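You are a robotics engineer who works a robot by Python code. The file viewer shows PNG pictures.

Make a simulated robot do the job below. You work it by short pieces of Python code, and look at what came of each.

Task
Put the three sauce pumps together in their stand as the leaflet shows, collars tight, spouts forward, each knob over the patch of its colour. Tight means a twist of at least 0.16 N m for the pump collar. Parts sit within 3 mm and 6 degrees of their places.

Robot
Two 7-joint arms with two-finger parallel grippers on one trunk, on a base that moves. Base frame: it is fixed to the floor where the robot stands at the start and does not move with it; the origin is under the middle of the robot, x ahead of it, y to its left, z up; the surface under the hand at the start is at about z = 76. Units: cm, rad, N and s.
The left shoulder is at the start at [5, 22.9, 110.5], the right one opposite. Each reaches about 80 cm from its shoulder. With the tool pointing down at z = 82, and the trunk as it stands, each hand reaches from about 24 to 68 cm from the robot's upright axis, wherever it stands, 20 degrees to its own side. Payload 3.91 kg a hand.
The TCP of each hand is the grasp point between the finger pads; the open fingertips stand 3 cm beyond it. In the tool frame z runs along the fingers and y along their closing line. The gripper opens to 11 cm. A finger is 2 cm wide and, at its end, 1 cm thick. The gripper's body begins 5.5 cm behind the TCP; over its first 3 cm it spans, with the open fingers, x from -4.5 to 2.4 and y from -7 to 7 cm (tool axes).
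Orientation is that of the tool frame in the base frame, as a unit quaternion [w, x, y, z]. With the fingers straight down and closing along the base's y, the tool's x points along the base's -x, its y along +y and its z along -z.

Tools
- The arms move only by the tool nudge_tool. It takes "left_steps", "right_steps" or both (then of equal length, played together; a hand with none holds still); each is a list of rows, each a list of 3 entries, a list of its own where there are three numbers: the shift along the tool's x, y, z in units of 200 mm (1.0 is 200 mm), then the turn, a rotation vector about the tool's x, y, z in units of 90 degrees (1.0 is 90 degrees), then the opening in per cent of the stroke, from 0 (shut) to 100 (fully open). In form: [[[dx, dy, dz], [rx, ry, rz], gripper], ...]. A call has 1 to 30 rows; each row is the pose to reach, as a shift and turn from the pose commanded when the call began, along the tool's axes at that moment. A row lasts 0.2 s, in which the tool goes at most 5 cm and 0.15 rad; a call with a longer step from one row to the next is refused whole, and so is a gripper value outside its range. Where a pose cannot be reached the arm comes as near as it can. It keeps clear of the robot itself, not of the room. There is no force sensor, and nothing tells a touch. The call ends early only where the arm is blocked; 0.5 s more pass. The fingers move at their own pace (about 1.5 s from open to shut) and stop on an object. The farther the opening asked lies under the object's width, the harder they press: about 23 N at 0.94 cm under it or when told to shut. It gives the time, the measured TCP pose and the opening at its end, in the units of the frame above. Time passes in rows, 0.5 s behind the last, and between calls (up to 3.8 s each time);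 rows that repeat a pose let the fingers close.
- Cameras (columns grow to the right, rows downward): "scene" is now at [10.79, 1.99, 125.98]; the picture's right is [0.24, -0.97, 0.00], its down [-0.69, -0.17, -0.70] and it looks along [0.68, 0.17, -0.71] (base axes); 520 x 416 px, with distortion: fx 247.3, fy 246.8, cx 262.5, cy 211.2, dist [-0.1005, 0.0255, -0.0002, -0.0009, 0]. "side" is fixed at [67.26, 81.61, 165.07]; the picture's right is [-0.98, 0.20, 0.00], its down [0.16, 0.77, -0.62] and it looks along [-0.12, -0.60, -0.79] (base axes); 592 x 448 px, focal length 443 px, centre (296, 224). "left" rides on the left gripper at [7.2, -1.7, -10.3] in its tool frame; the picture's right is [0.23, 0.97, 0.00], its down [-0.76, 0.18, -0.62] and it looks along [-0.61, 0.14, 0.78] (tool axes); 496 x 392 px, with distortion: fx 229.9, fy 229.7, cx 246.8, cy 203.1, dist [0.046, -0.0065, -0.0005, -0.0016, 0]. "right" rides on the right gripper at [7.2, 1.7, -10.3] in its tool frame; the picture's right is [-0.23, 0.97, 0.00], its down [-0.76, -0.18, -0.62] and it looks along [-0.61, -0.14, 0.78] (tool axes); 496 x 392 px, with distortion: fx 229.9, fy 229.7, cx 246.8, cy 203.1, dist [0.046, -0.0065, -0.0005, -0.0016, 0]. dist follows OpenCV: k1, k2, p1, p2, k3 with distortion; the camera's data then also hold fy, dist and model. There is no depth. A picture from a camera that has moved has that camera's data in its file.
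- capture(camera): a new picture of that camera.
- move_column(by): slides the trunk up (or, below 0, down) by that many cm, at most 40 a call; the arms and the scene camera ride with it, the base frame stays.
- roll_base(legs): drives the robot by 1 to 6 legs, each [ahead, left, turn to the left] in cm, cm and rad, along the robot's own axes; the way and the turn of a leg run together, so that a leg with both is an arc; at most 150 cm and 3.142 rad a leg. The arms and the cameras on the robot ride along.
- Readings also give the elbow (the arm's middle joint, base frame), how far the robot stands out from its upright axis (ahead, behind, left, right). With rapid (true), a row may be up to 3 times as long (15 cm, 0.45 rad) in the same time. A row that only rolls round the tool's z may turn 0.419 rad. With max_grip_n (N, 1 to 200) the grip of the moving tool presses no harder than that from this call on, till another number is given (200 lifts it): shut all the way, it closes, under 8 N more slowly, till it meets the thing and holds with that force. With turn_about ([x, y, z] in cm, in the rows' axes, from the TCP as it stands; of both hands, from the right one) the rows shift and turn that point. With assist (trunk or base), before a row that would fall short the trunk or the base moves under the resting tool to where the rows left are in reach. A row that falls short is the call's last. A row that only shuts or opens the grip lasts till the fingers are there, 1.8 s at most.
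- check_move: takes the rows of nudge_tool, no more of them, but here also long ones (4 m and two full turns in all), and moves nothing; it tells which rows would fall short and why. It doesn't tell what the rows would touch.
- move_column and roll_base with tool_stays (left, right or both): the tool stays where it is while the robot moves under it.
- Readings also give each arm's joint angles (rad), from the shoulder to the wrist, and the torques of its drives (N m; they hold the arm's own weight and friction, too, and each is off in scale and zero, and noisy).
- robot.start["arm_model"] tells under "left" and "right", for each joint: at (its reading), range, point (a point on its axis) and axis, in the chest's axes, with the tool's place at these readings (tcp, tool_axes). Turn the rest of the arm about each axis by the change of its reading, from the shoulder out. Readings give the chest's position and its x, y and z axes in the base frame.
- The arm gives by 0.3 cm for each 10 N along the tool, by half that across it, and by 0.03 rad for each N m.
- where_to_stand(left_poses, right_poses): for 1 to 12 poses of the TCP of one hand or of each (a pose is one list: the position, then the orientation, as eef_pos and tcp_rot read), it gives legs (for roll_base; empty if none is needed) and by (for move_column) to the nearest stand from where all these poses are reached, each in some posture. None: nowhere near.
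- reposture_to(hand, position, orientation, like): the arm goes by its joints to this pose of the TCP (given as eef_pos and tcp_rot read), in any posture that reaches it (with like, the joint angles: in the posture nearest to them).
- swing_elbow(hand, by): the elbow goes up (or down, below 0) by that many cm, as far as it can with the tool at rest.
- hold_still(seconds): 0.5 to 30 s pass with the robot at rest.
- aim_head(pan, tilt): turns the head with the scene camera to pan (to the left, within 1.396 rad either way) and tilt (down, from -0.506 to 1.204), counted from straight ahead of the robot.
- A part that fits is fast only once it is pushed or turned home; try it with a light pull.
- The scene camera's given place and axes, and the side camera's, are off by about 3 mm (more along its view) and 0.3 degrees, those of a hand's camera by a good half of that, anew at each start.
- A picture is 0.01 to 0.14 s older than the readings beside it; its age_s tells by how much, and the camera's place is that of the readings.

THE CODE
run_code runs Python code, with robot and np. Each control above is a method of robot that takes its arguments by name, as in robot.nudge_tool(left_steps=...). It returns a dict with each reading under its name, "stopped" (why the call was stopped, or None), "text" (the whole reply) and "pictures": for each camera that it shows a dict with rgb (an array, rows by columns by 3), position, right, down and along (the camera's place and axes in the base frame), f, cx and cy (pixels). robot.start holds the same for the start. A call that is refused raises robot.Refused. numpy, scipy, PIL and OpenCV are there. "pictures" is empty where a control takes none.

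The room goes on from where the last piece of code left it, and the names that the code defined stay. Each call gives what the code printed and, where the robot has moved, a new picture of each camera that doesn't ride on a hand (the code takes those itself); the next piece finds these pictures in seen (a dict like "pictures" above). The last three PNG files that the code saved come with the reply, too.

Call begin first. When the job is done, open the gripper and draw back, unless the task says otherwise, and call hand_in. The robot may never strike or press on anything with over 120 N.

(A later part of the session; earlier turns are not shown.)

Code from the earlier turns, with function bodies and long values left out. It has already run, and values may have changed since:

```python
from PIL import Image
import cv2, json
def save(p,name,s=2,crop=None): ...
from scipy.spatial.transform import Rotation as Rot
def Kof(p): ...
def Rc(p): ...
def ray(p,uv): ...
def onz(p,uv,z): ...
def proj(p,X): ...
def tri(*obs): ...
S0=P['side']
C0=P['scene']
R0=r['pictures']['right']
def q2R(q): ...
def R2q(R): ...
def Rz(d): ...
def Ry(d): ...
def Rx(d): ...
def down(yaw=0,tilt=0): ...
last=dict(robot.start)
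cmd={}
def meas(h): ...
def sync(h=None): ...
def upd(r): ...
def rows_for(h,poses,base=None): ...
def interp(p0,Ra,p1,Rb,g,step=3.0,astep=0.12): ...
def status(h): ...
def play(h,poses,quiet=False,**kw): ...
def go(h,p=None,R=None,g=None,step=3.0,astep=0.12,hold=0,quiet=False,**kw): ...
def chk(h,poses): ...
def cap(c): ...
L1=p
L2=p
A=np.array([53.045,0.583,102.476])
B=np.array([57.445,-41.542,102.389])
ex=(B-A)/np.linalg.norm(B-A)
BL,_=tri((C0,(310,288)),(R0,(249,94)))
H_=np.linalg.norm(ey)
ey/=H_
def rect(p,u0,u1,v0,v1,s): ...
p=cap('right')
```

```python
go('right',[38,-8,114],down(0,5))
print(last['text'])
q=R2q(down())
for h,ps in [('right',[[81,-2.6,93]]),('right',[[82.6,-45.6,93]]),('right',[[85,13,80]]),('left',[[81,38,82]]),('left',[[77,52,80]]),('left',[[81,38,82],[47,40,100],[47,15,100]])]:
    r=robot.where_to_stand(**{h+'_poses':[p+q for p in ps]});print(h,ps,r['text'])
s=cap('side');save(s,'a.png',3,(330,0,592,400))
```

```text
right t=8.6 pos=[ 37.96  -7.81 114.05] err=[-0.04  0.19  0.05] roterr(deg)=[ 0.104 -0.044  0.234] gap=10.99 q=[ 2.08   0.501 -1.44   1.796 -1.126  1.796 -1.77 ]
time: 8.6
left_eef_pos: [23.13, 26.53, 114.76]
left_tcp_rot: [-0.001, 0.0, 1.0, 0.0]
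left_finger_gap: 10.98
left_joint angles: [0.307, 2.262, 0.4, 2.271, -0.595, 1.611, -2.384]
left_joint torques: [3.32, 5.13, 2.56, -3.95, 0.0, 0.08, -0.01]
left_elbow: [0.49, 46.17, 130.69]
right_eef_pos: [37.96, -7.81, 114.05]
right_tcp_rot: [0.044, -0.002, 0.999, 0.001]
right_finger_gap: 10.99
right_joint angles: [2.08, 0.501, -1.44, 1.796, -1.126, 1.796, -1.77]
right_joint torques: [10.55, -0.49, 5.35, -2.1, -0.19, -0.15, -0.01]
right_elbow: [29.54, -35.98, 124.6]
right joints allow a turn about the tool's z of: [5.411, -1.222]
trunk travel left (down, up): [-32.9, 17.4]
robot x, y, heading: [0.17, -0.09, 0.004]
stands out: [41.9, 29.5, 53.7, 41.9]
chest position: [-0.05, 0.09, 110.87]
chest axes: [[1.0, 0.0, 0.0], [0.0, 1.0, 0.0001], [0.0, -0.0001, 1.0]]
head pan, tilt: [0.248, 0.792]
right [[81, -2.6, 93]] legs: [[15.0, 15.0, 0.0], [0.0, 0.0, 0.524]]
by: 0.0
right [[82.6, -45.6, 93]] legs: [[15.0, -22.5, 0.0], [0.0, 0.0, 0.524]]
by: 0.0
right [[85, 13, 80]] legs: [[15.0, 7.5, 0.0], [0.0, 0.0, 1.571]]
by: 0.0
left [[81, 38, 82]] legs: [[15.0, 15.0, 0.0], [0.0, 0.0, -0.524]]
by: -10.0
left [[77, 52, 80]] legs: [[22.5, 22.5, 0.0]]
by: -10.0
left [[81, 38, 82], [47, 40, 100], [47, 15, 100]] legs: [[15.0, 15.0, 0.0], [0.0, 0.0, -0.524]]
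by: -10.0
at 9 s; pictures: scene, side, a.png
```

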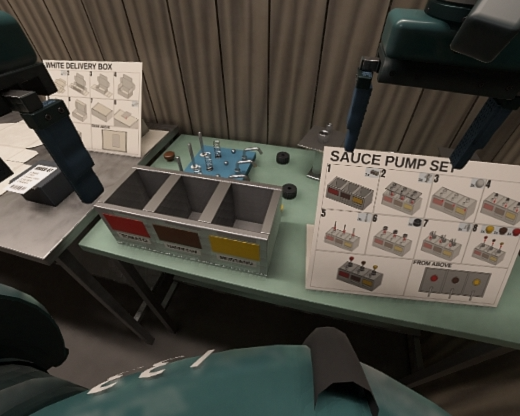

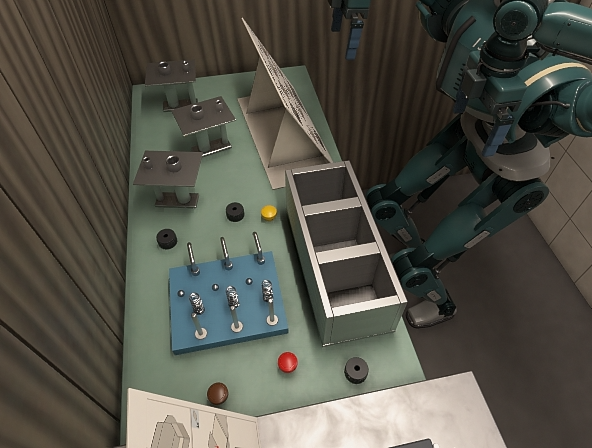

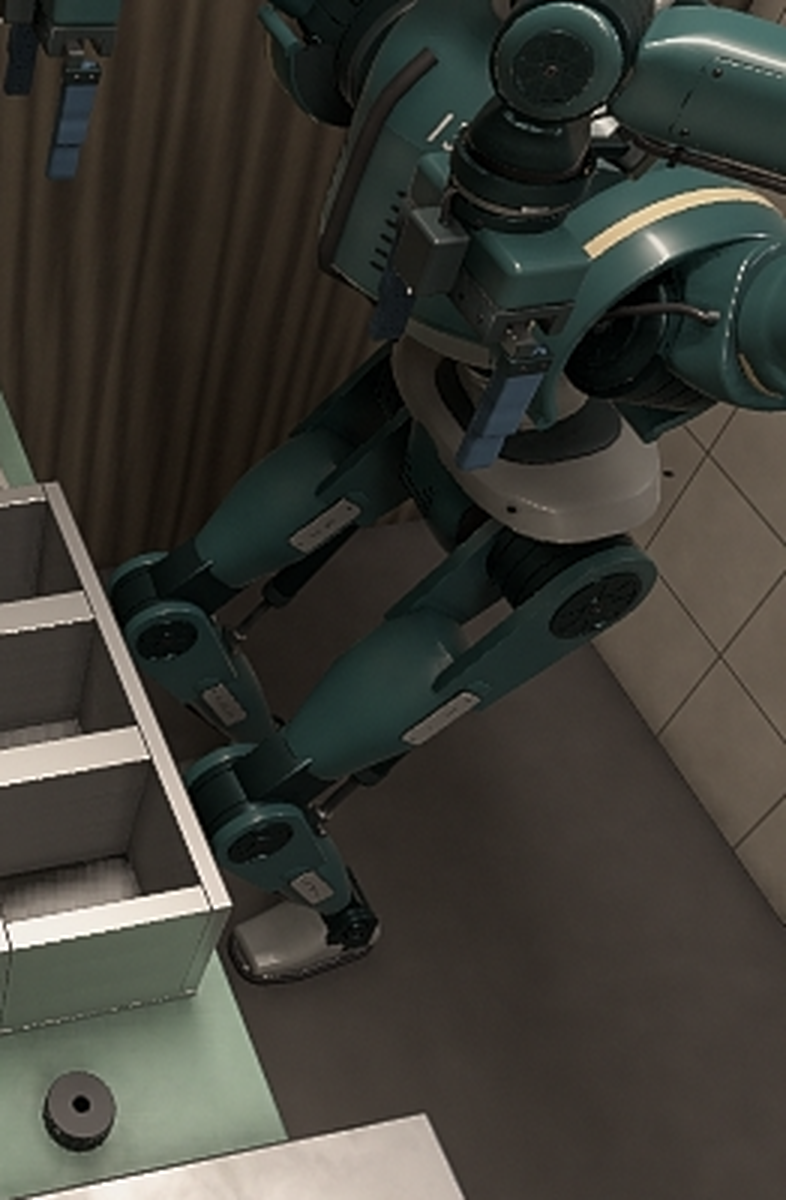

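```python
def gam(a,g=0.5): return (255*(a/255.)**g).astype(np.uint8)
print('wall floor',onz(s,(457,173),0),onz(s,(375,190),0),onz(s,(530,215),0),onz(s,(590,305),0))
print('white table corner',onz(s,(472,372),76),onz(s,(472,372),80))
print('foot',onz(s,(408,318),3),onz(s,(455,308),3))
r=robot.aim_head(pan=-0.6,tilt=0.9);upd(r)
c1=cap('scene')
r=robot.aim_head(pan=0.6,tilt=0.9);upd(r)
c2=cap('scene')
save(gam(c1['rgb']),'a.png',2);save(gam(c2['rgb']),'b.png',2)
l=cap('left');save(gam(l['rgb'][::-1,::-1]),'c.png',2)
```

```text
wall floor [-47.424 -60.734   0.   ] [ -2.023 -57.913   0.   ] [-69.933 -27.383   0.   ] [-69.279  21.49    0.   ]
white table corner [26.02  57.857 76.   ] [27.872 58.923 80.   ]
foot [ 7.633 13.125  3.   ] [-12.534  12.785   3.   ]
at 12 s; pictures: scene, side, a.png, b.png, c.png
```

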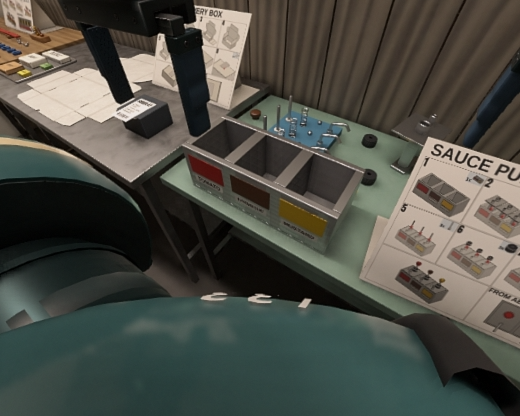

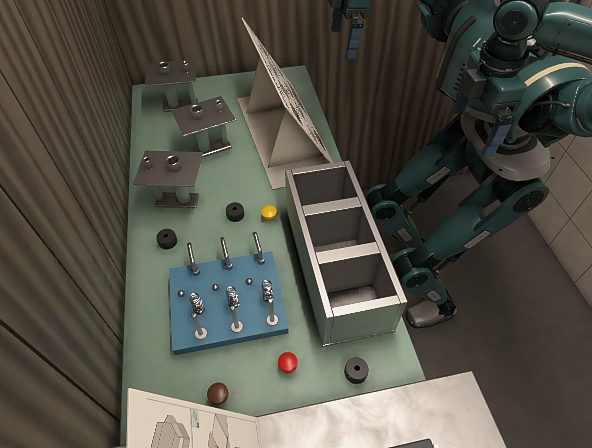

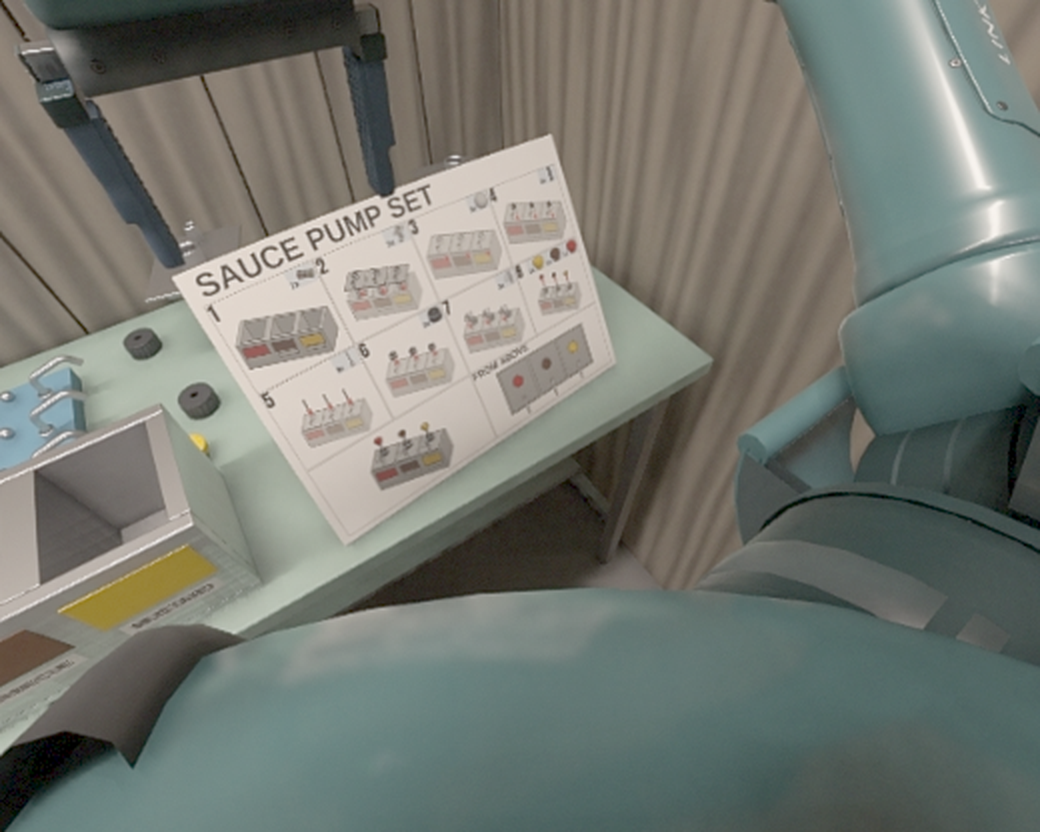

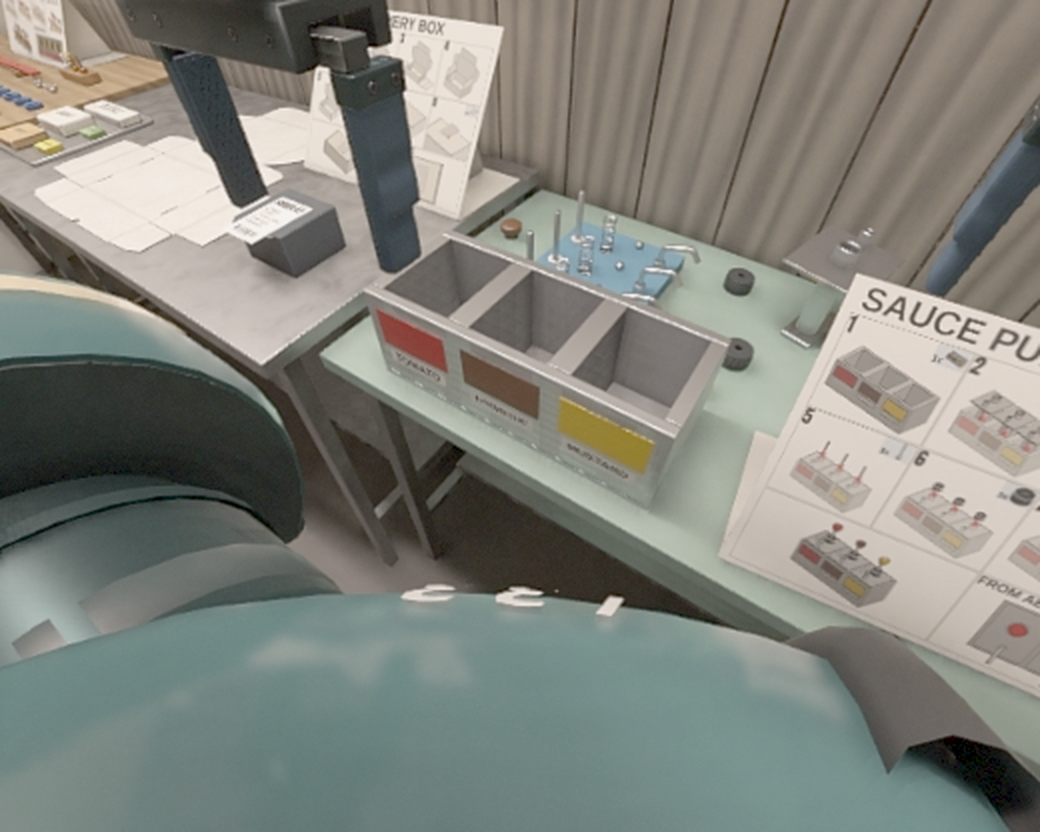

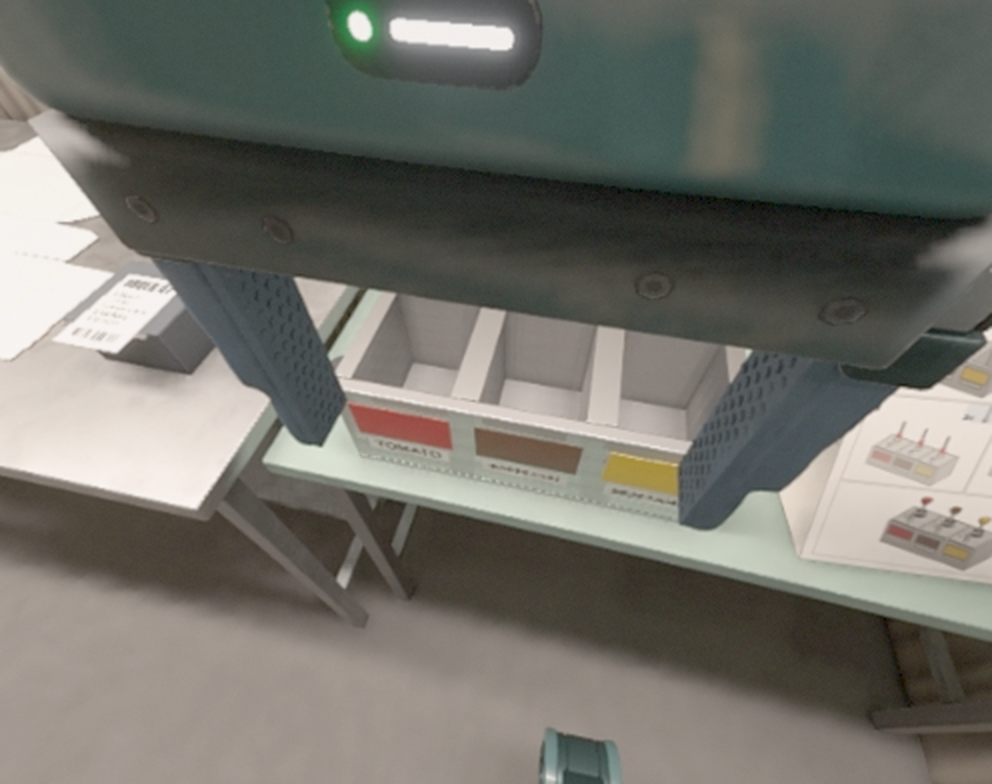

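```python
def ony(p,uv,y):
    v=ray(p,uv); o=np.array(p['position'],float)
    return o+v*(y-o[1])/v[1]
for n,uv,y in [('hip',(330+595/3,603/3),17),('knee',(330+260/3,842/3),15),('kneefront',(330+190/3,785/3),11),('thightop',(330+350/3,650/3),11),('thightop2',(330+480/3,530/3),11),('belt',(330+420/3,440/3),3),('chest bar',(330+325/3,260/3),-8)]:
    print(n,ony(s,uv,y))
r=robot.aim_head(pan=0.0,tilt=0.75);upd(r)
r=robot.roll_base(legs=[[16,0,0]]);upd(r);print(r['text'])
sync()
```

```text
hip [-10.421  17.     74.137]
knee [12.326 15.    36.56 ]
kneefront [20.602 11.    44.703]
thightop [ 7.92  11.    64.677]
thightop2 [-0.139 11.    79.649]
belt [ 3.211  3.    83.809]
chest bar [11.007 -8.    96.218]
time: 15.1
left_eef_pos: [39.12, 26.76, 114.67]
left_tcp_rot: [-0.001, -0.001, 1.0, 0.0]
left_finger_gap: 10.98
left_joint angles: [0.307, 2.262, 0.4, 2.271, -0.595, 1.611, -2.384]
left_joint torques: [2.72, 4.71, 2.49, -3.69, -0.01, 0.04, 0.01]
left_elbow: [16.55, 46.14, 130.58]
right_eef_pos: [53.84, -7.8, 114.08]
right_tcp_rot: [0.045, -0.002, 0.999, 0.001]
right_finger_gap: 10.99
right_joint angles: [2.079, 0.499, -1.44, 1.798, -1.126, 1.796, -1.77]
right_joint torques: [10.92, -0.55, 5.38, -2.5, -0.11, -0.09, -0.07]
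right_elbow: [45.4, -36.22, 125.11]
trunk travel left (down, up): [-32.9, 17.4]
robot x, y, heading: [15.94, 0.24, 0.005]
stands out: [41.9, 29.5, 53.7, 41.9]
chest position: [16.07, -0.09, 110.92]
chest axes: [[1.0, 0.0014, -0.0004], [-0.0014, 1.0, 0.0], [0.0004, 0.0, 1.0]]
head pan, tilt: [0.002, 0.75]
at 15 s; pictures: scene, side
```

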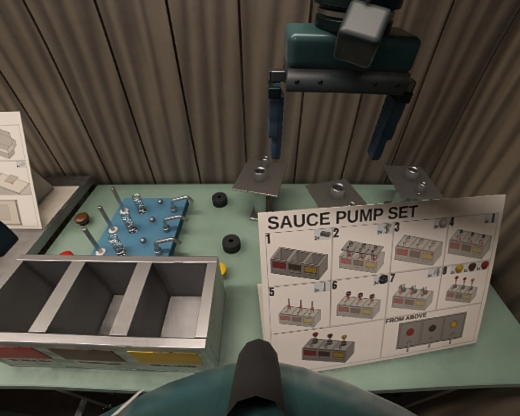

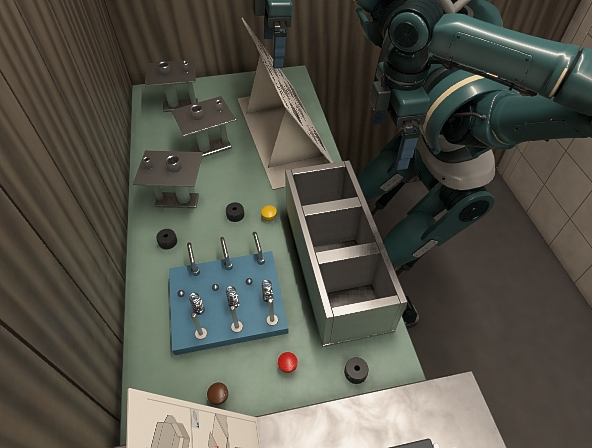

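```python
r=robot.roll_base(legs=[[5,0,0]]);upd(r);sync();print(last['robot x, y, heading'],r['stopped'])
chk('right',[([68,-5,112],down(0,0)),([72,-4,104],down(0,0))])
go('right',[68,-5,112],down(0,0))
go('right',[72,-4,104],down(0,0))
print(last['right_elbow'])
V={}
V['l1a']=cap('right')
def sv(p,name='a.png',s=3,crop=(60,130,436,392)): save(p['rgb'][::-1,::-1],name,s,crop)
sv(V['l1a'],'a.png',3,(0,130,496,392))
```

```text
[20.93, -0.09, 0.005] None
every row is in reach
right t=17.8 pos=[ 68.07  -5.14 111.96] err=[ 0.07 -0.14 -0.04] roterr(deg)=[-0.115  0.    -0.   ] gap=10.99 q=[ 1.97   0.302 -1.503  1.361 -1.227  1.826 -2.023]
right t=18.8 pos=[ 72.12  -3.95 103.78] err=[ 0.12  0.05 -0.22] roterr(deg)=[-0.115  0.    -0.   ] gap=10.99 q=[ 1.836  0.255 -1.595  1.286 -1.333  1.684 -2.096]
[55.66, -28.51, 118.77]
at 19 s; pictures: scene, side, a.png
```

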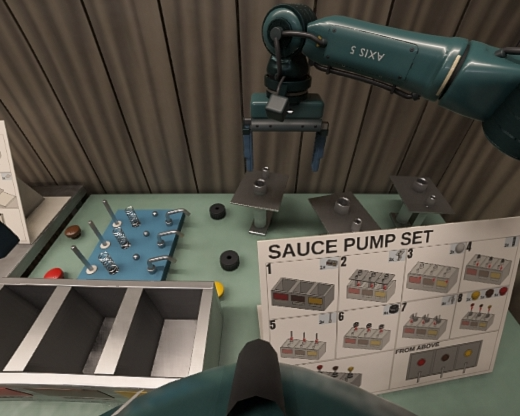

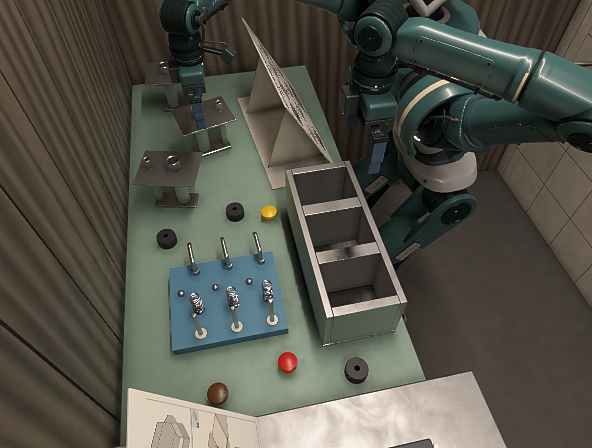

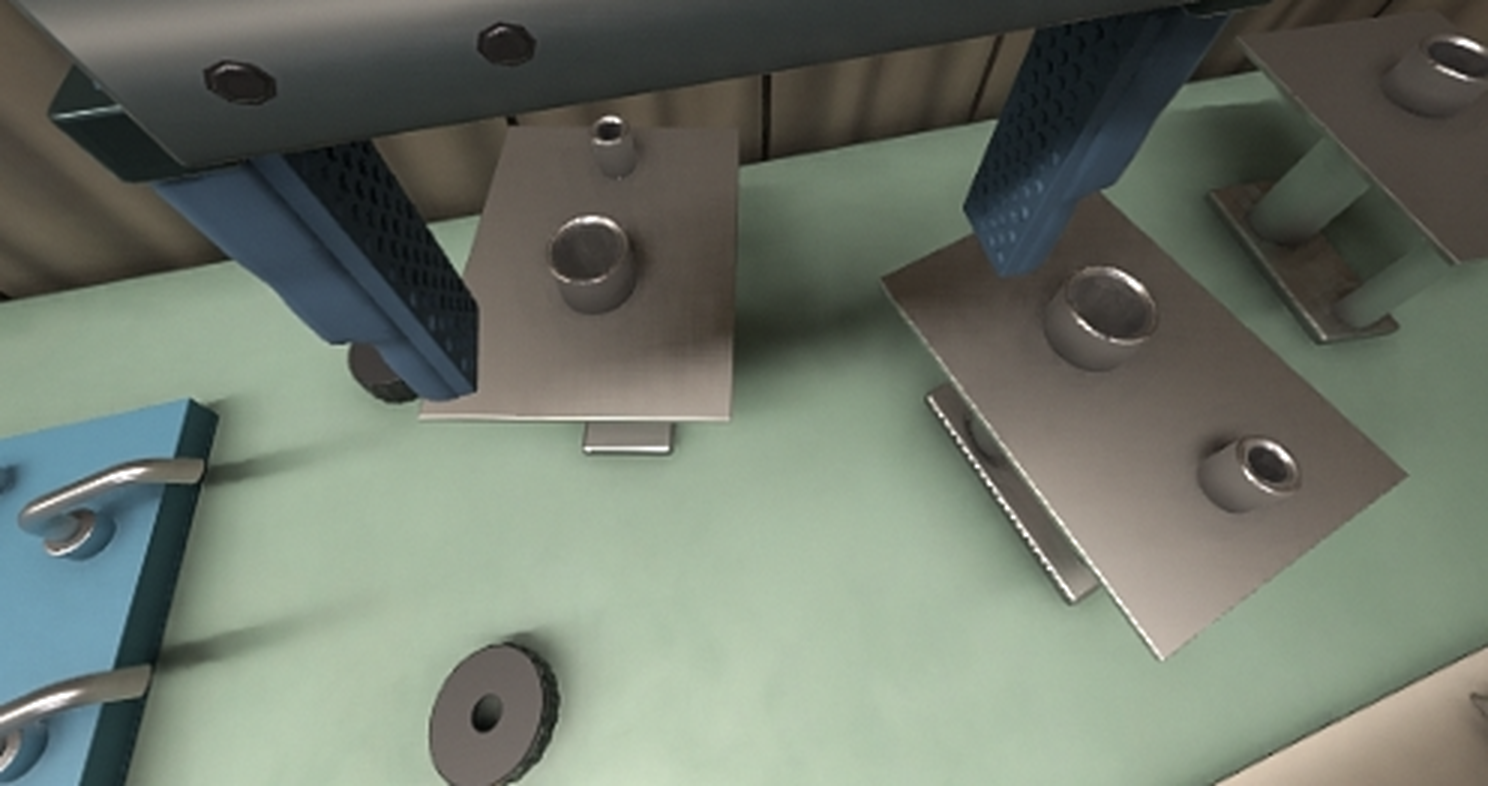

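```python
def sv(p,name='a.png',s=3,crop=(0,130,496,392)): 
    save(p['rgb'][::-1,::-1],name,s,crop)
def px(x,y,s=3,crop=(0,130)):  # display -> raw px (flipped pictures)
    return np.array([495-((x+0.5)/s-0.5+crop[0]),391-((y+0.5)/s-0.5+crop[1])])
go('right',[74,-18,104],down(0,0))
V['l2a']=cap('right');sv(V['l2a'],'a.png')
chk('left',[([50,27,106],down(0,0))])
go('left',[50,27,106],down(0,0))
V['s1']=cap('left');sv(V['s1'],'b.png')
```

```text
right t=20.2 pos=[ 74.03 -18.11 103.99] err=[ 0.03 -0.11 -0.01] roterr(deg)=[ 0.115 -0.     0.   ] gap=10.99 q=[ 1.827  0.576 -1.592  1.368 -1.381  1.73  -2.335]
every row is in reach
left t=21.4 pos=[ 49.89  27.13 105.88] err=[-0.11  0.13 -0.12] roterr(deg)=[-0.     0.115  0.115] gap=10.98 q=[ 0.003  2.274  0.316  2.318 -0.848  1.306 -2.381]
at 21 s; pictures: scene, side, a.png, b.png
```

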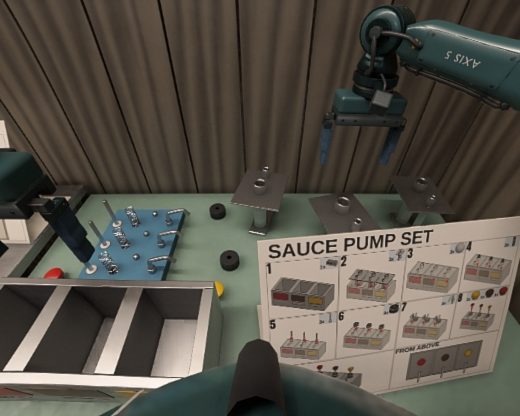

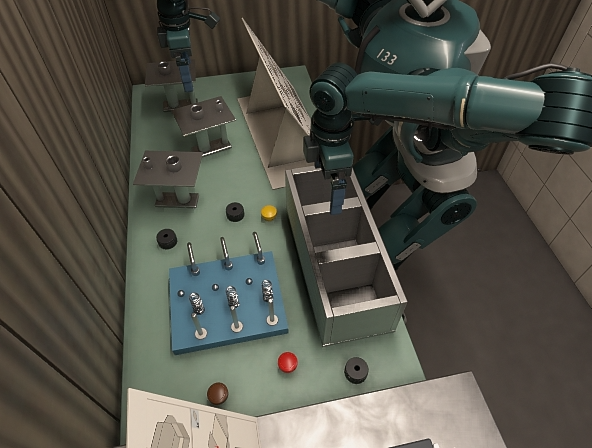

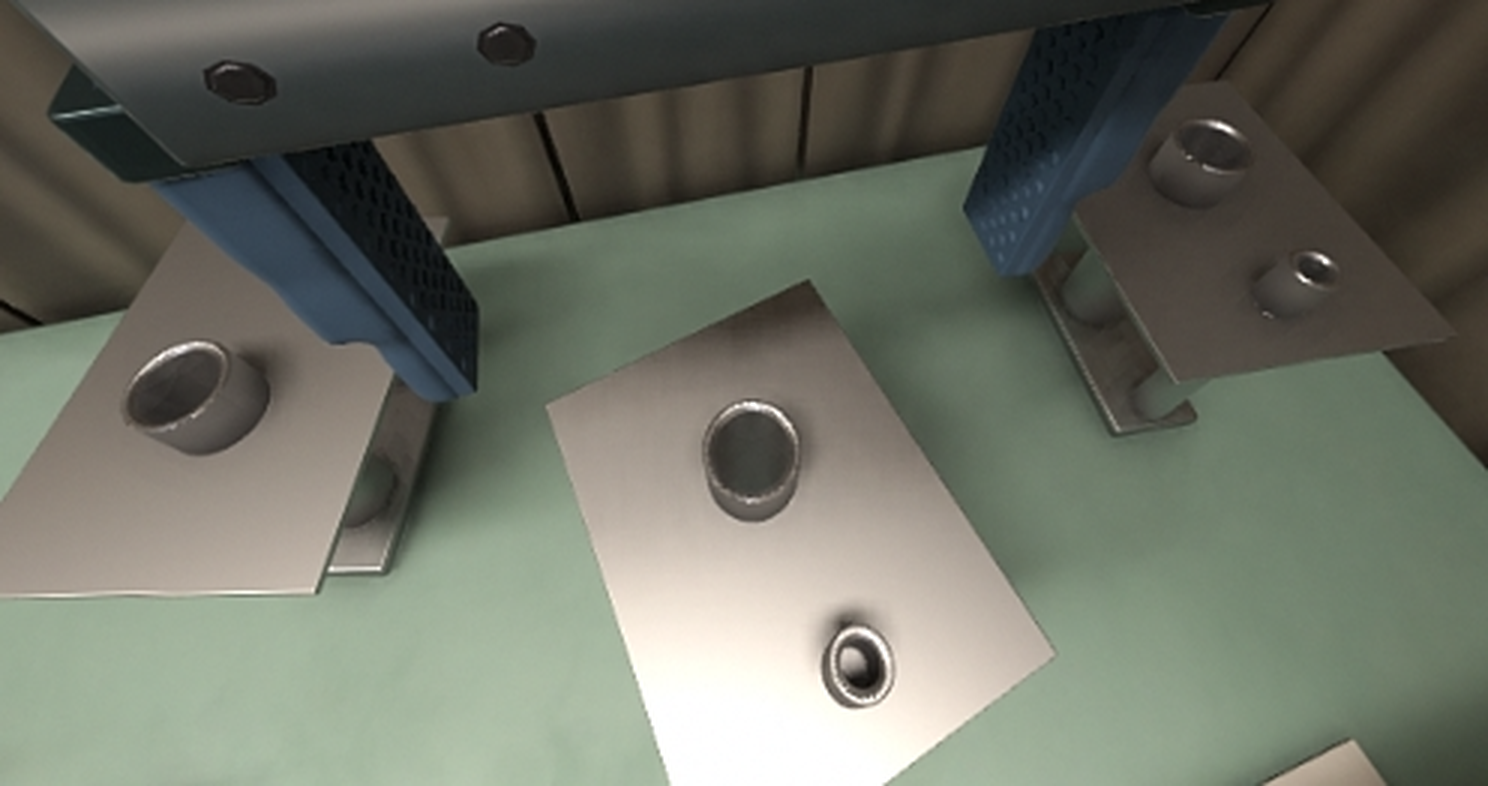

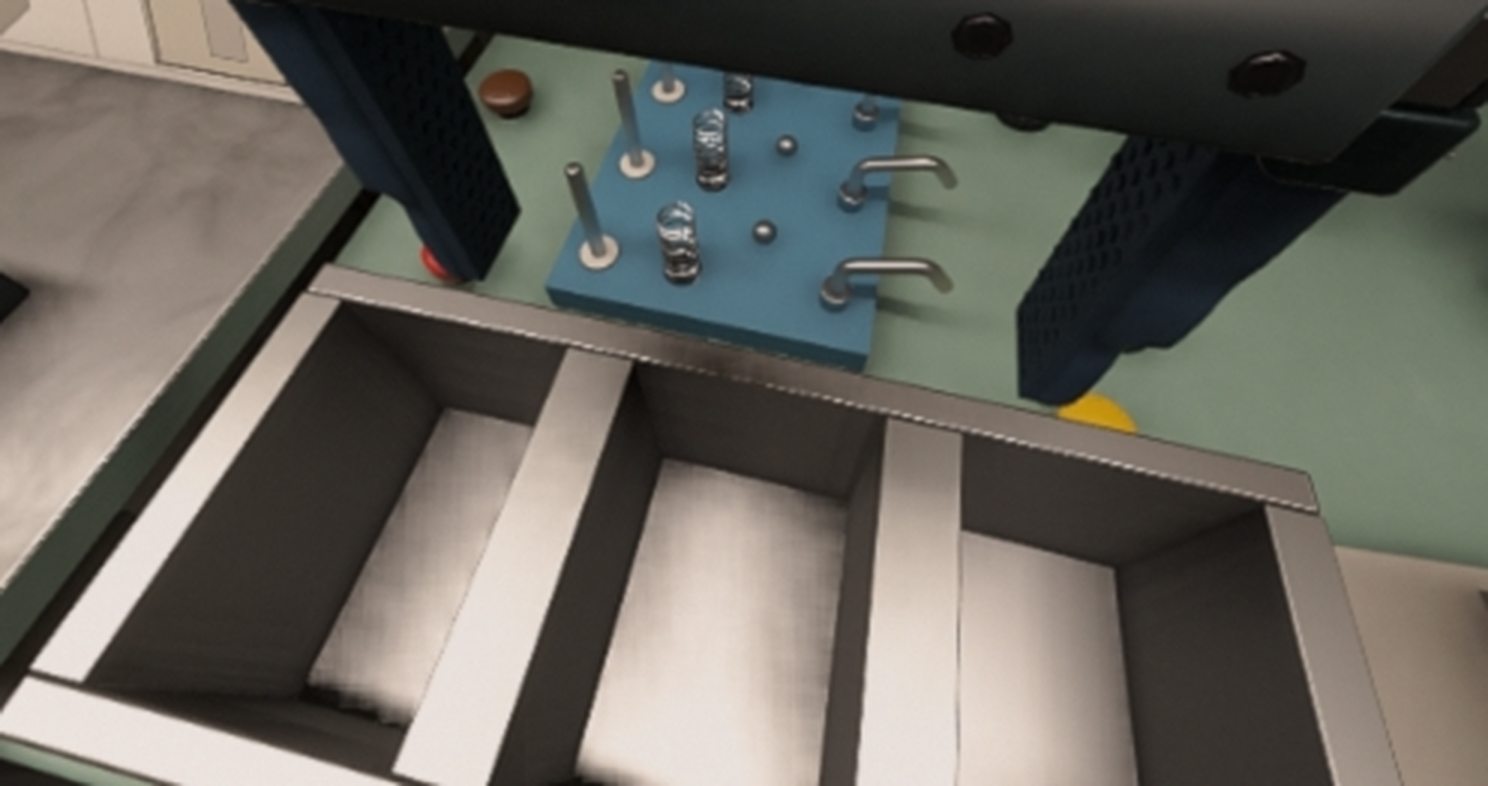

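```python
a,b=V['l1a'],V['l2a']
for n,u,v in [('L2 c far-left',(881,277),(546,406)),('L2 near-right',(1408,474),(1057,654)),('L2 neck',(1109,305),(752,450)),('L2 outlet',(1268,464),(861,664)),('L1 neck',(589,251),(176,386)),('L1 near right',(730,417),(316,592)),('L1 foot nr',(672,452),(386,571)),('L3 neck',(1460,58),(1212,147)),('L3 corner',(1455,264),(1177,382))]:
    print(n,tri((a,px(*u)),(b,px(*v))))
for u in [(881,277),(1408,474),(1161,659)]: print(onz(a,px(*u),88.6))
for u in [(546,406),(1057,654),(809,280)]: print(onz(b,px(*u),88.6))
for u in [(420,417),(730,417),(739,128),(509,125)]: print(onz(a,px(*u),88.6))
c=V['s1']
for u in [(327,263),(1308,472),(343,300),(570,348),(634,362),(887,419),(963,434),(1265,505),(80,681),(394,771)]: print(u,onz(c,px(*u),90))
print(tri((c,px(327,263)),(S0,(326,318))),tri((c,px(1308,472)),(S0,(286,171))))
```

```text
L2 c far-left (array([ 77.596, -11.229,  88.781]), [array([-0.1, -0.2]), array([0.1, 0.2])])
L2 near-right (array([ 66.591, -25.81 ,  88.793]), [array([0.5, 0.5]), array([-0.4, -0.6])])
L2 neck (array([ 73.56 , -18.129,  91.066]), [array([0.3, 0.5]), array([-0.2, -0.6])])
L2 outlet (array([ 67.519, -19.682,  91.243]), [array([0.5, 0.6]), array([-0.3, -0.8])])
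L1 neck (array([80.229,  0.324, 91.053]), [array([0.1, 0.5]), array([-0.1, -0.5])])
L1 near right (array([73.475, -3.837, 88.398]), [array([-0. , -0.1]), array([0. , 0.1])])
L1 foot nr (array([76.535, -1.171, 76.588]), [array([0.1, 0.4]), array([-0.1, -0.5])])
L3 neck (array([ 81.32 , -40.022,  91.608]), [array([0.1, 0.1]), array([-0.1, -0.1])])
L3 corner (array([ 73.229, -34.573,  88.522]), [array([0.4, 0.4]), array([-0.4, -0.5])])
[ 77.715 -11.293  88.6  ]
[ 66.559 -25.998  88.6  ]
[ 63.683 -14.794  88.6  ]
[ 77.647 -11.198  88.6  ]
[ 66.636 -25.874  88.6  ]
[ 80.535 -22.283  88.6  ]
[76.071  7.205 88.6  ]
[73.418 -3.823 88.6  ]
[87.359 -7.349 88.6  ]
[90.152  3.793 88.6  ]
(327, 263) [54.193 46.893 90.   ]
(1308, 472) [54.633  7.786 90.   ]
(343, 300) [52.737 45.169 90.   ]
(570, 348) [52.82  35.064 90.   ]
(634, 362) [52.838 32.348 90.   ]
(887, 419) [52.904 22.296 90.   ]
(963, 434) [53.018 19.51  90.   ]
(1265, 505) [53.097  9.466 90.   ]
(80, 681) [39.788 45.183 90.   ]
(394, 771) [39.913 34.967 90.   ]
(array([54.33 , 46.877, 89.958]), [array([-0.9,  0.7]), array([0.7, 0.2])]) (array([54.568,  7.904, 89.978]), [array([ 1.2, -0.4]), array([-0.2, -0.4])])
at 21 s; pictures: none, as the robot has not moved
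```

```python
from scipy.optimize import least_squares
from scipy.ndimage import map_coordinates, gaussian_filter
def cap(c):
    r=robot.capture(camera=c); p=dict(r['pictures'][c]); p['cam']=c
    if c in('left','right'):
        p['meas']=meas(c); p['cmd']=(cmd[c][0].copy(),cmd[c][1].copy()); p['gap']=last[c+'_finger_gap']
    return p
for k,c_,pp in [('l1a','right',[72,-4,104]),('l2a','right',[74,-18,104]),('s1','left',[50,27,106])]:
    V[k]=dict(V[k]);V[k]['cam']=c_;V[k]['gap']=11;V[k]['cmd']=(np.array(pp,float),down())
MOUNT={'left':np.zeros(6),'right':np.zeros(6),'scene':np.zeros(6),'side':np.zeros(6)}  # in camera axes: dpos(cm), drot(deg)
def campose(p,d=None,m=None):
    R=Rc(p);o=np.array(p['position'],float)
    m=MOUNT[p.get('cam','side')] if m is None else m
    o=o+R@m[:3];R=R@Rot.from_rotvec(np.radians(m[3:])).as_matrix()
    d=p.get('d') if d is None else d
    if d is not None:
        # pose noise: shift in base axes, turn about the TCP (or the camera)
        piv=o+R@np.array([0,-0.6,12.6]) if p.get('cam') in('left','right') else o
        dR=Rot.from_rotvec(np.radians(d[3:])).as_matrix()
        o=piv+dR@(o-piv)+d[:3];R=dR@R
    return o,R
def prj(p,X,oR=None):
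    o,R=oR or campose(p)
    Y=(np.asarray(X,float).reshape(-1,3)-o)@R
    z=np.maximum(Y[:,2],1e-3);x=Y[:,0]/z;y=Y[:,1]/z
    k1,k2,p1,p2,k3=p.get('dist',np.zeros(5));r2=np.minimum(x*x+y*y,3.5);f=1+k1*r2+k2*r2*r2
    xd=x*f+2*p1*x*y+p2*(r2+2*x*x);yd=y*f+p1*(r2+2*y*y)+2*p2*x*y
    uv=np.c_[p['f']*xd+p['cx'],p.get('fy',p['f'])*yd+p['cy']]
    return uv if np.ndim(X)>1 else uv[0]
def ray(p,uv):
    K,d=Kof(p)
    x=cv2.undistortPointsIter(np.array(uv,float).reshape(-1,1,2),K,d,None,None,(3,50,1e-9)).reshape(-1,2)
    v=np.c_[x,np.ones(len(x))]@campose(p)[1].T
    v/=np.linalg.norm(v,axis=1)[:,None]
    return v if np.ndim(uv)>1 else v[0]
def onz(p,uv,z):
    v=ray(p,uv); o=campose(p)[0]
    return o+v*np.asarray((z-o[2])/v[...,2])[...,None]
proj=prj
def tri(*obs):
    A=np.zeros((3,3));b=np.zeros(3)
    for p,uv in obs:
        v=ray(p,uv);M=np.eye(3)-np.outer(v,v);A+=M;b+=M@campose(p)[0]
    X=np.linalg.solve(A,b)
    return X,[np.round(prj(p,X)-uv,1) for p,uv in obs]
def seg(a,b,n=12,m=0.08):
    t=np.linspace(m,1-m,n)[:,None];return np.array(a,float)*(1-t)+np.array(b,float)*t
def circ(c,r,n=32,a0=0,a1=360,R=np.eye(3)):
    t=np.radians(np.linspace(a0,a1,n,endpoint=(a1-a0<360)))
    return np.array(c,float)+r*np.c_[np.cos(t),np.sin(t),0*t]@R.T
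def handmask(p,uv):
    # True where the own gripper hides the view
    if p.get('cam') not in('left','right'): return np.zeros(len(uv),bool)
    if 'mask' not in p:
        s=1 if p['cam']=='right' else -1
        Rt=np.array([[-0.2287*s,0.9735,0],[-0.761,-0.1795*s,-0.6234],[-0.6071,-0.1418*s,0.7818]]).T
        o=np.array([7.24,1.7*s,-10.35]);m=np.zeros((392,496),np.uint8);g=p['gap']/2
        boxes=[((-4.5,2.5),(-7.2,7.2),(-9,-5.4))]
        for sg in(1,-1): boxes+=[((-1.05,1.05),(sg*g,sg*(g+1.1)),(1,3.05)),((-1.05,1.05),(sg*g,sg*(g+1.9)),(-6,1.2))]
        for bx in boxes:
            X=np.array([[x,y,z] for x in bx[0] for y in np.linspace(*bx[1],7) for z in bx[2]])
            u=prj(p,X,(o,Rt));cv2.fillConvexPoly(m,cv2.convexHull(np.clip(u,-2000,2000).astype(np.int32)),1)
        m[275:]=1
        p['mask']=cv2.dilate(m,np.ones((7,7),np.uint8))
    u=np.clip(np.round(uv).astype(int),0,[495,391]);return p['mask'][u[:,1],u[:,0]]>0
def findedges(p,uv,nrm,rad,thr=4,pol=0):
    if 'sm' not in p: p['sm']=np.stack([gaussian_filter(p['rgb'][...,i].astype(float),0.6) for i in range(3)])
    t=np.arange(-rad-0.5,rad+0.51,0.25);tan=np.c_[-nrm[:,1],nrm[:,0]]
    prof=0
    for s in(-0.7,0,0.7):
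        Q=uv[:,None]+t[None,:,None]*nrm[:,None]+s*tan[:,None]
        prof=prof+np.stack([map_coordinates(ch,[Q[...,1],Q[...,0]],order=1,mode='nearest') for ch in p['sm']])/3
    g=(prof[...,4:]-prof[...,:-4]);t=t[2:-2]
    G=np.sqrt((g**2).mean(0)) if pol==0 else np.maximum(pol*g.mean(0),0)
    G=gaussian_filter(G,(0,1.0))
    loc=np.zeros_like(G,bool);loc[:,1:-1]=(G[:,1:-1]>=G[:,:-2])&(G[:,1:-1]>G[:,2:])
    W=G*loc*np.exp(-0.5*(t/(rad*0.8))**2)
    i=np.clip(W.argmax(1),1,len(t)-2);k=np.arange(len(uv))
    a,b,c=G[k,i-1],G[k,i],G[k,i+1]
    off=t[i]+0.25*np.clip(0.5*(a-c)/np.minimum(a-2*b+c,-1e-9),-1,1)
    H,Wd=p['rgb'].shape[:2]
    ok=(W.max(1)>0)&(b>thr)&(uv[:,0]>4)&(uv[:,0]<Wd-5)&(uv[:,1]>4)&(uv[:,1]<H-5)
    return off,ok
def fit(pics,model,par,free,rads=(5,3,2,1.5),pose=True,mount=(),prior={},mask=True,spos=0.08,srot=0.1,verbose=True,sig=0.6):
    # model(par,campos,pic)-> list of Nx3 curves or (curve,polarity)
    par=dict(par);nf=len(free);n=len(pics)
    ds=[np.array(p.get('d',np.zeros(6)),float) for p in pics];ms={c:MOUNT[c].copy() for c in MOUNT}
    x=np.r_[[par[k] for k in free],np.concatenate(ds) if pose else [],np.concatenate([ms[c] for c in mount]) if mount else []]
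    def unpack(x):
        q=dict(par);q.update(zip(free,x[:nf]));i=nf;d=ds;m=dict(ms)
        if pose: d=x[i:i+6*n].reshape(n,6);i+=6*n
        for c in mount: m[c]=x[i:i+6];i+=6
        return q,d,m
    def curves(q,p,oR):
        return [c if isinstance(c,tuple) else (c,0) for c in model(q,oR[0],p)]
    for rad in rads:
        q,d,m=unpack(x);obs=[]
        for p,dd in zip(pics,d):
            oR=campose(p,dd,m[p['cam']]);T=[];N=[];O=[]
            for c,pol in curves(q,p,oR):
                uv=prj(p,c,oR);tg=np.gradient(uv,axis=0);tg/=np.linalg.norm(tg,axis=1)[:,None]+1e-9
                nr=np.c_[-tg[:,1],tg[:,0]]
                off,ok=findedges(p,uv,nr,rad,pol=pol)
                ok&=((c-oR[0])@oR[1][:,2]>2)
                if mask: ok&=~handmask(p,uv)
                T.append(uv+nr*off[:,None]);N.append(nr);O.append(ok)
            obs.append((np.vstack(T),np.vstack(N),np.concatenate(O)))
        def res(x,raw=False):
            q,d,m=unpack(x);out=[]
            for p,dd,(T,N,O) in zip(pics,d,obs):
                oR=campose(p,dd,m[p['cam']])
                uv=prj(p,np.vstack([c for c,_ in curves(q,p,oR)]),oR)
                out.append(((uv-T)*N).sum(1)[O])
            if raw: return out
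            e=np.concatenate(out);s=max(0.4,rad/5)
            e=np.sign(e)*s*np.sqrt(np.log1p((e/s)**2))/sig
            out=[e]
            if pose: out+=[(dd/np.array([spos]*3+[srot]*3)) for dd in d]
            for c in mount: out.append(m[c]/np.array([0.18]*3+[0.2]*3)/(1 if c in('left','right') else 1.8))
            out+=[[(q[k]-v[0])/v[1]] for k,v in prior.items()]
            return np.concatenate(out)
        S=least_squares(res,x,max_nfev=15,diff_step=None,x_scale='jac');x=S.x
    q,d,m=unpack(x)
    if pose:
        for p,dd in zip(pics,d): p['d']=np.array(dd)
    for c in mount: MOUNT[c]=np.array(m[c])
    for p,o in zip(pics,obs): p['_obs']=o
    if verbose:
        sd=np.sqrt(np.diag(np.linalg.pinv(S.jac.T@S.jac)))
        print(' '.join(f"{k}={q[k]:.3f}({s:.3f})" for k,s in zip(free,sd)))
        for p,dd,e in zip(pics,d,res(x,True)): print('  ',p['cam'],len(e),'med|e|=%.2f'%np.median(np.abs(e)) if len(e) else '', np.array(dd))
        for c in mount: print('  mount',c,m[c])
    return q
def draw(p,curves=(),s=3,crop=None,center=None,half=(60,45),g=1.0,obs=False):
    H,W=p['rgb'].shape[:2];fl=p.get('cam') in('left','right')
    F=(lambda uv:np.c_[W-1-uv[:,0],H-1-uv[:,1]]) if fl else (lambda uv:uv)
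    a=p['rgb'][::-1,::-1] if fl else p['rgb']
    if center is not None:
        c=np.round(F(prj(p,np.array([center],float)))[0]).astype(int);crop=(c[0]-half[0],c[1]-half[1],c[0]+half[0],c[1]+half[1])
    if crop is None: crop=(0,130,W,H) if fl else (0,0,W,H)
    im=Image.fromarray(np.ascontiguousarray(gam(a,g))).crop(tuple(int(v) for v in crop));im=np.array(im.resize((int(im.width*s),int(im.height*s)),Image.BICUBIC))
    p['_disp']=(crop,s,fl,W,H)
    T=lambda uv:(F(uv)-crop[:2]+0.5)*s-0.5
    for c in curves:
        c=c[0] if isinstance(c,tuple) else c
        for u in T(prj(p,np.atleast_2d(c))):
            if abs(u).max()<5000: cv2.circle(im,(int(u[0]*16),int(u[1]*16)),20,(255,0,0),-1,cv2.LINE_AA,4)
    if obs and '_obs' in p:
        for u in T(p['_obs'][0][p['_obs'][2]]): cv2.circle(im,(int(u[0]*16),int(u[1]*16)),14,(0,255,255),-1,cv2.LINE_AA,4)
    return im
def dp(p,x,y):
    crop,s,fl,W,H=p['_disp'];u=(np.array([x,y],float)+0.5)/s-0.5+crop[:2]
    return np.array([W-1,H-1])-u if fl else u
def out(name,*ims,v=False):
    if v:
        w=max(i.shape[1] for i in ims);a=np.vstack([np.pad(i,((0,4),(0,w-i.shape[1]),(0,0))) for i in ims])
    else:
        h=max(i.shape[0] for i in ims);a=np.hstack([np.pad(i,((0,h-i.shape[0]),(0,4),(0,0))) for i in ims])
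    Image.fromarray(a).save(name)
ST=dict(x=46.45,y=27.3,z=90,yaw=0.5,L=15.8,W=39,wl=13.0,ww=10.2,pitch=12.8)
def stT(q,X): return np.array(X,float)@Rz(q['yaw']).T+[q['x'],q['y'],q['z']]
def m_stand(q,o,p):
    L,W=q['L']/2,q['W']/2;cs=[]
    ol=Rz(q['yaw']).T@(o-[q['x'],q['y'],q['z']])
    cs+=[seg([L,-W,0],[L,W,0],30,0.02),seg([-L,-W,0],[-L,W,0],30,0.02),seg([-L,W,0],[L,W,0],12),seg([-L,-W,0],[L,-W,0],12)]
    for i in(-1,0,1):
        y=i*q['pitch'];a,b=q['wl']/2,q['ww']/2
        cs+=[seg([a,y-b,0],[a,y+b,0],10),seg([-a,y-b,0],[-a,y+b,0],10),seg([-a,y-b,0],[a,y-b,0],12),seg([-a,y+b,0],[a,y+b,0],12)]
    return [stT(q,c) for c in cs]
ok=chk('left',[([52,36,104],down(-30,0)),([50,22,104],down(-70,0)),([50,36,104],down(-90,0))])
go('left',[52,36,104],down(-30,0));V['s2']=cap('left')
go('left',[50,22,104],down(-70,0));V['s3']=cap('left')
out('a.png',draw(V['s2'],m_stand(ST,np.zeros(3),None)),draw(V['s3'],m_stand(ST,np.zeros(3),None)),v=True)
```

```text
left hand would fall short: row 2, 3 (row 2: joint 1, 7 at its end (1 is at the shoulder); short by 4.5 cm and 0.244 rad; another posture of the arm reaches the last pose; with assist the robot looks for a place from which the rows are in reach)
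left t=23.0 pos=[ 51.94  36.04 103.92] err=[-0.06  0.04 -0.08] roterr(deg)=[-0.    -0.     0.204] gap=10.98 q=[ 0.07   1.834  0.241  2.182 -1.175  1.665 -3.011]
left t=24.5 pos=[ 50.63  26.6  104.  ] err=[0.63 4.6  0.  ] roterr(deg)=[ 0.442 -0.169 13.538] gap=10.98 q=[-1.162  1.878  1.618  2.337 -1.178  1.796 -3.009]
at 24 s; pictures: scene, side, a.png
```

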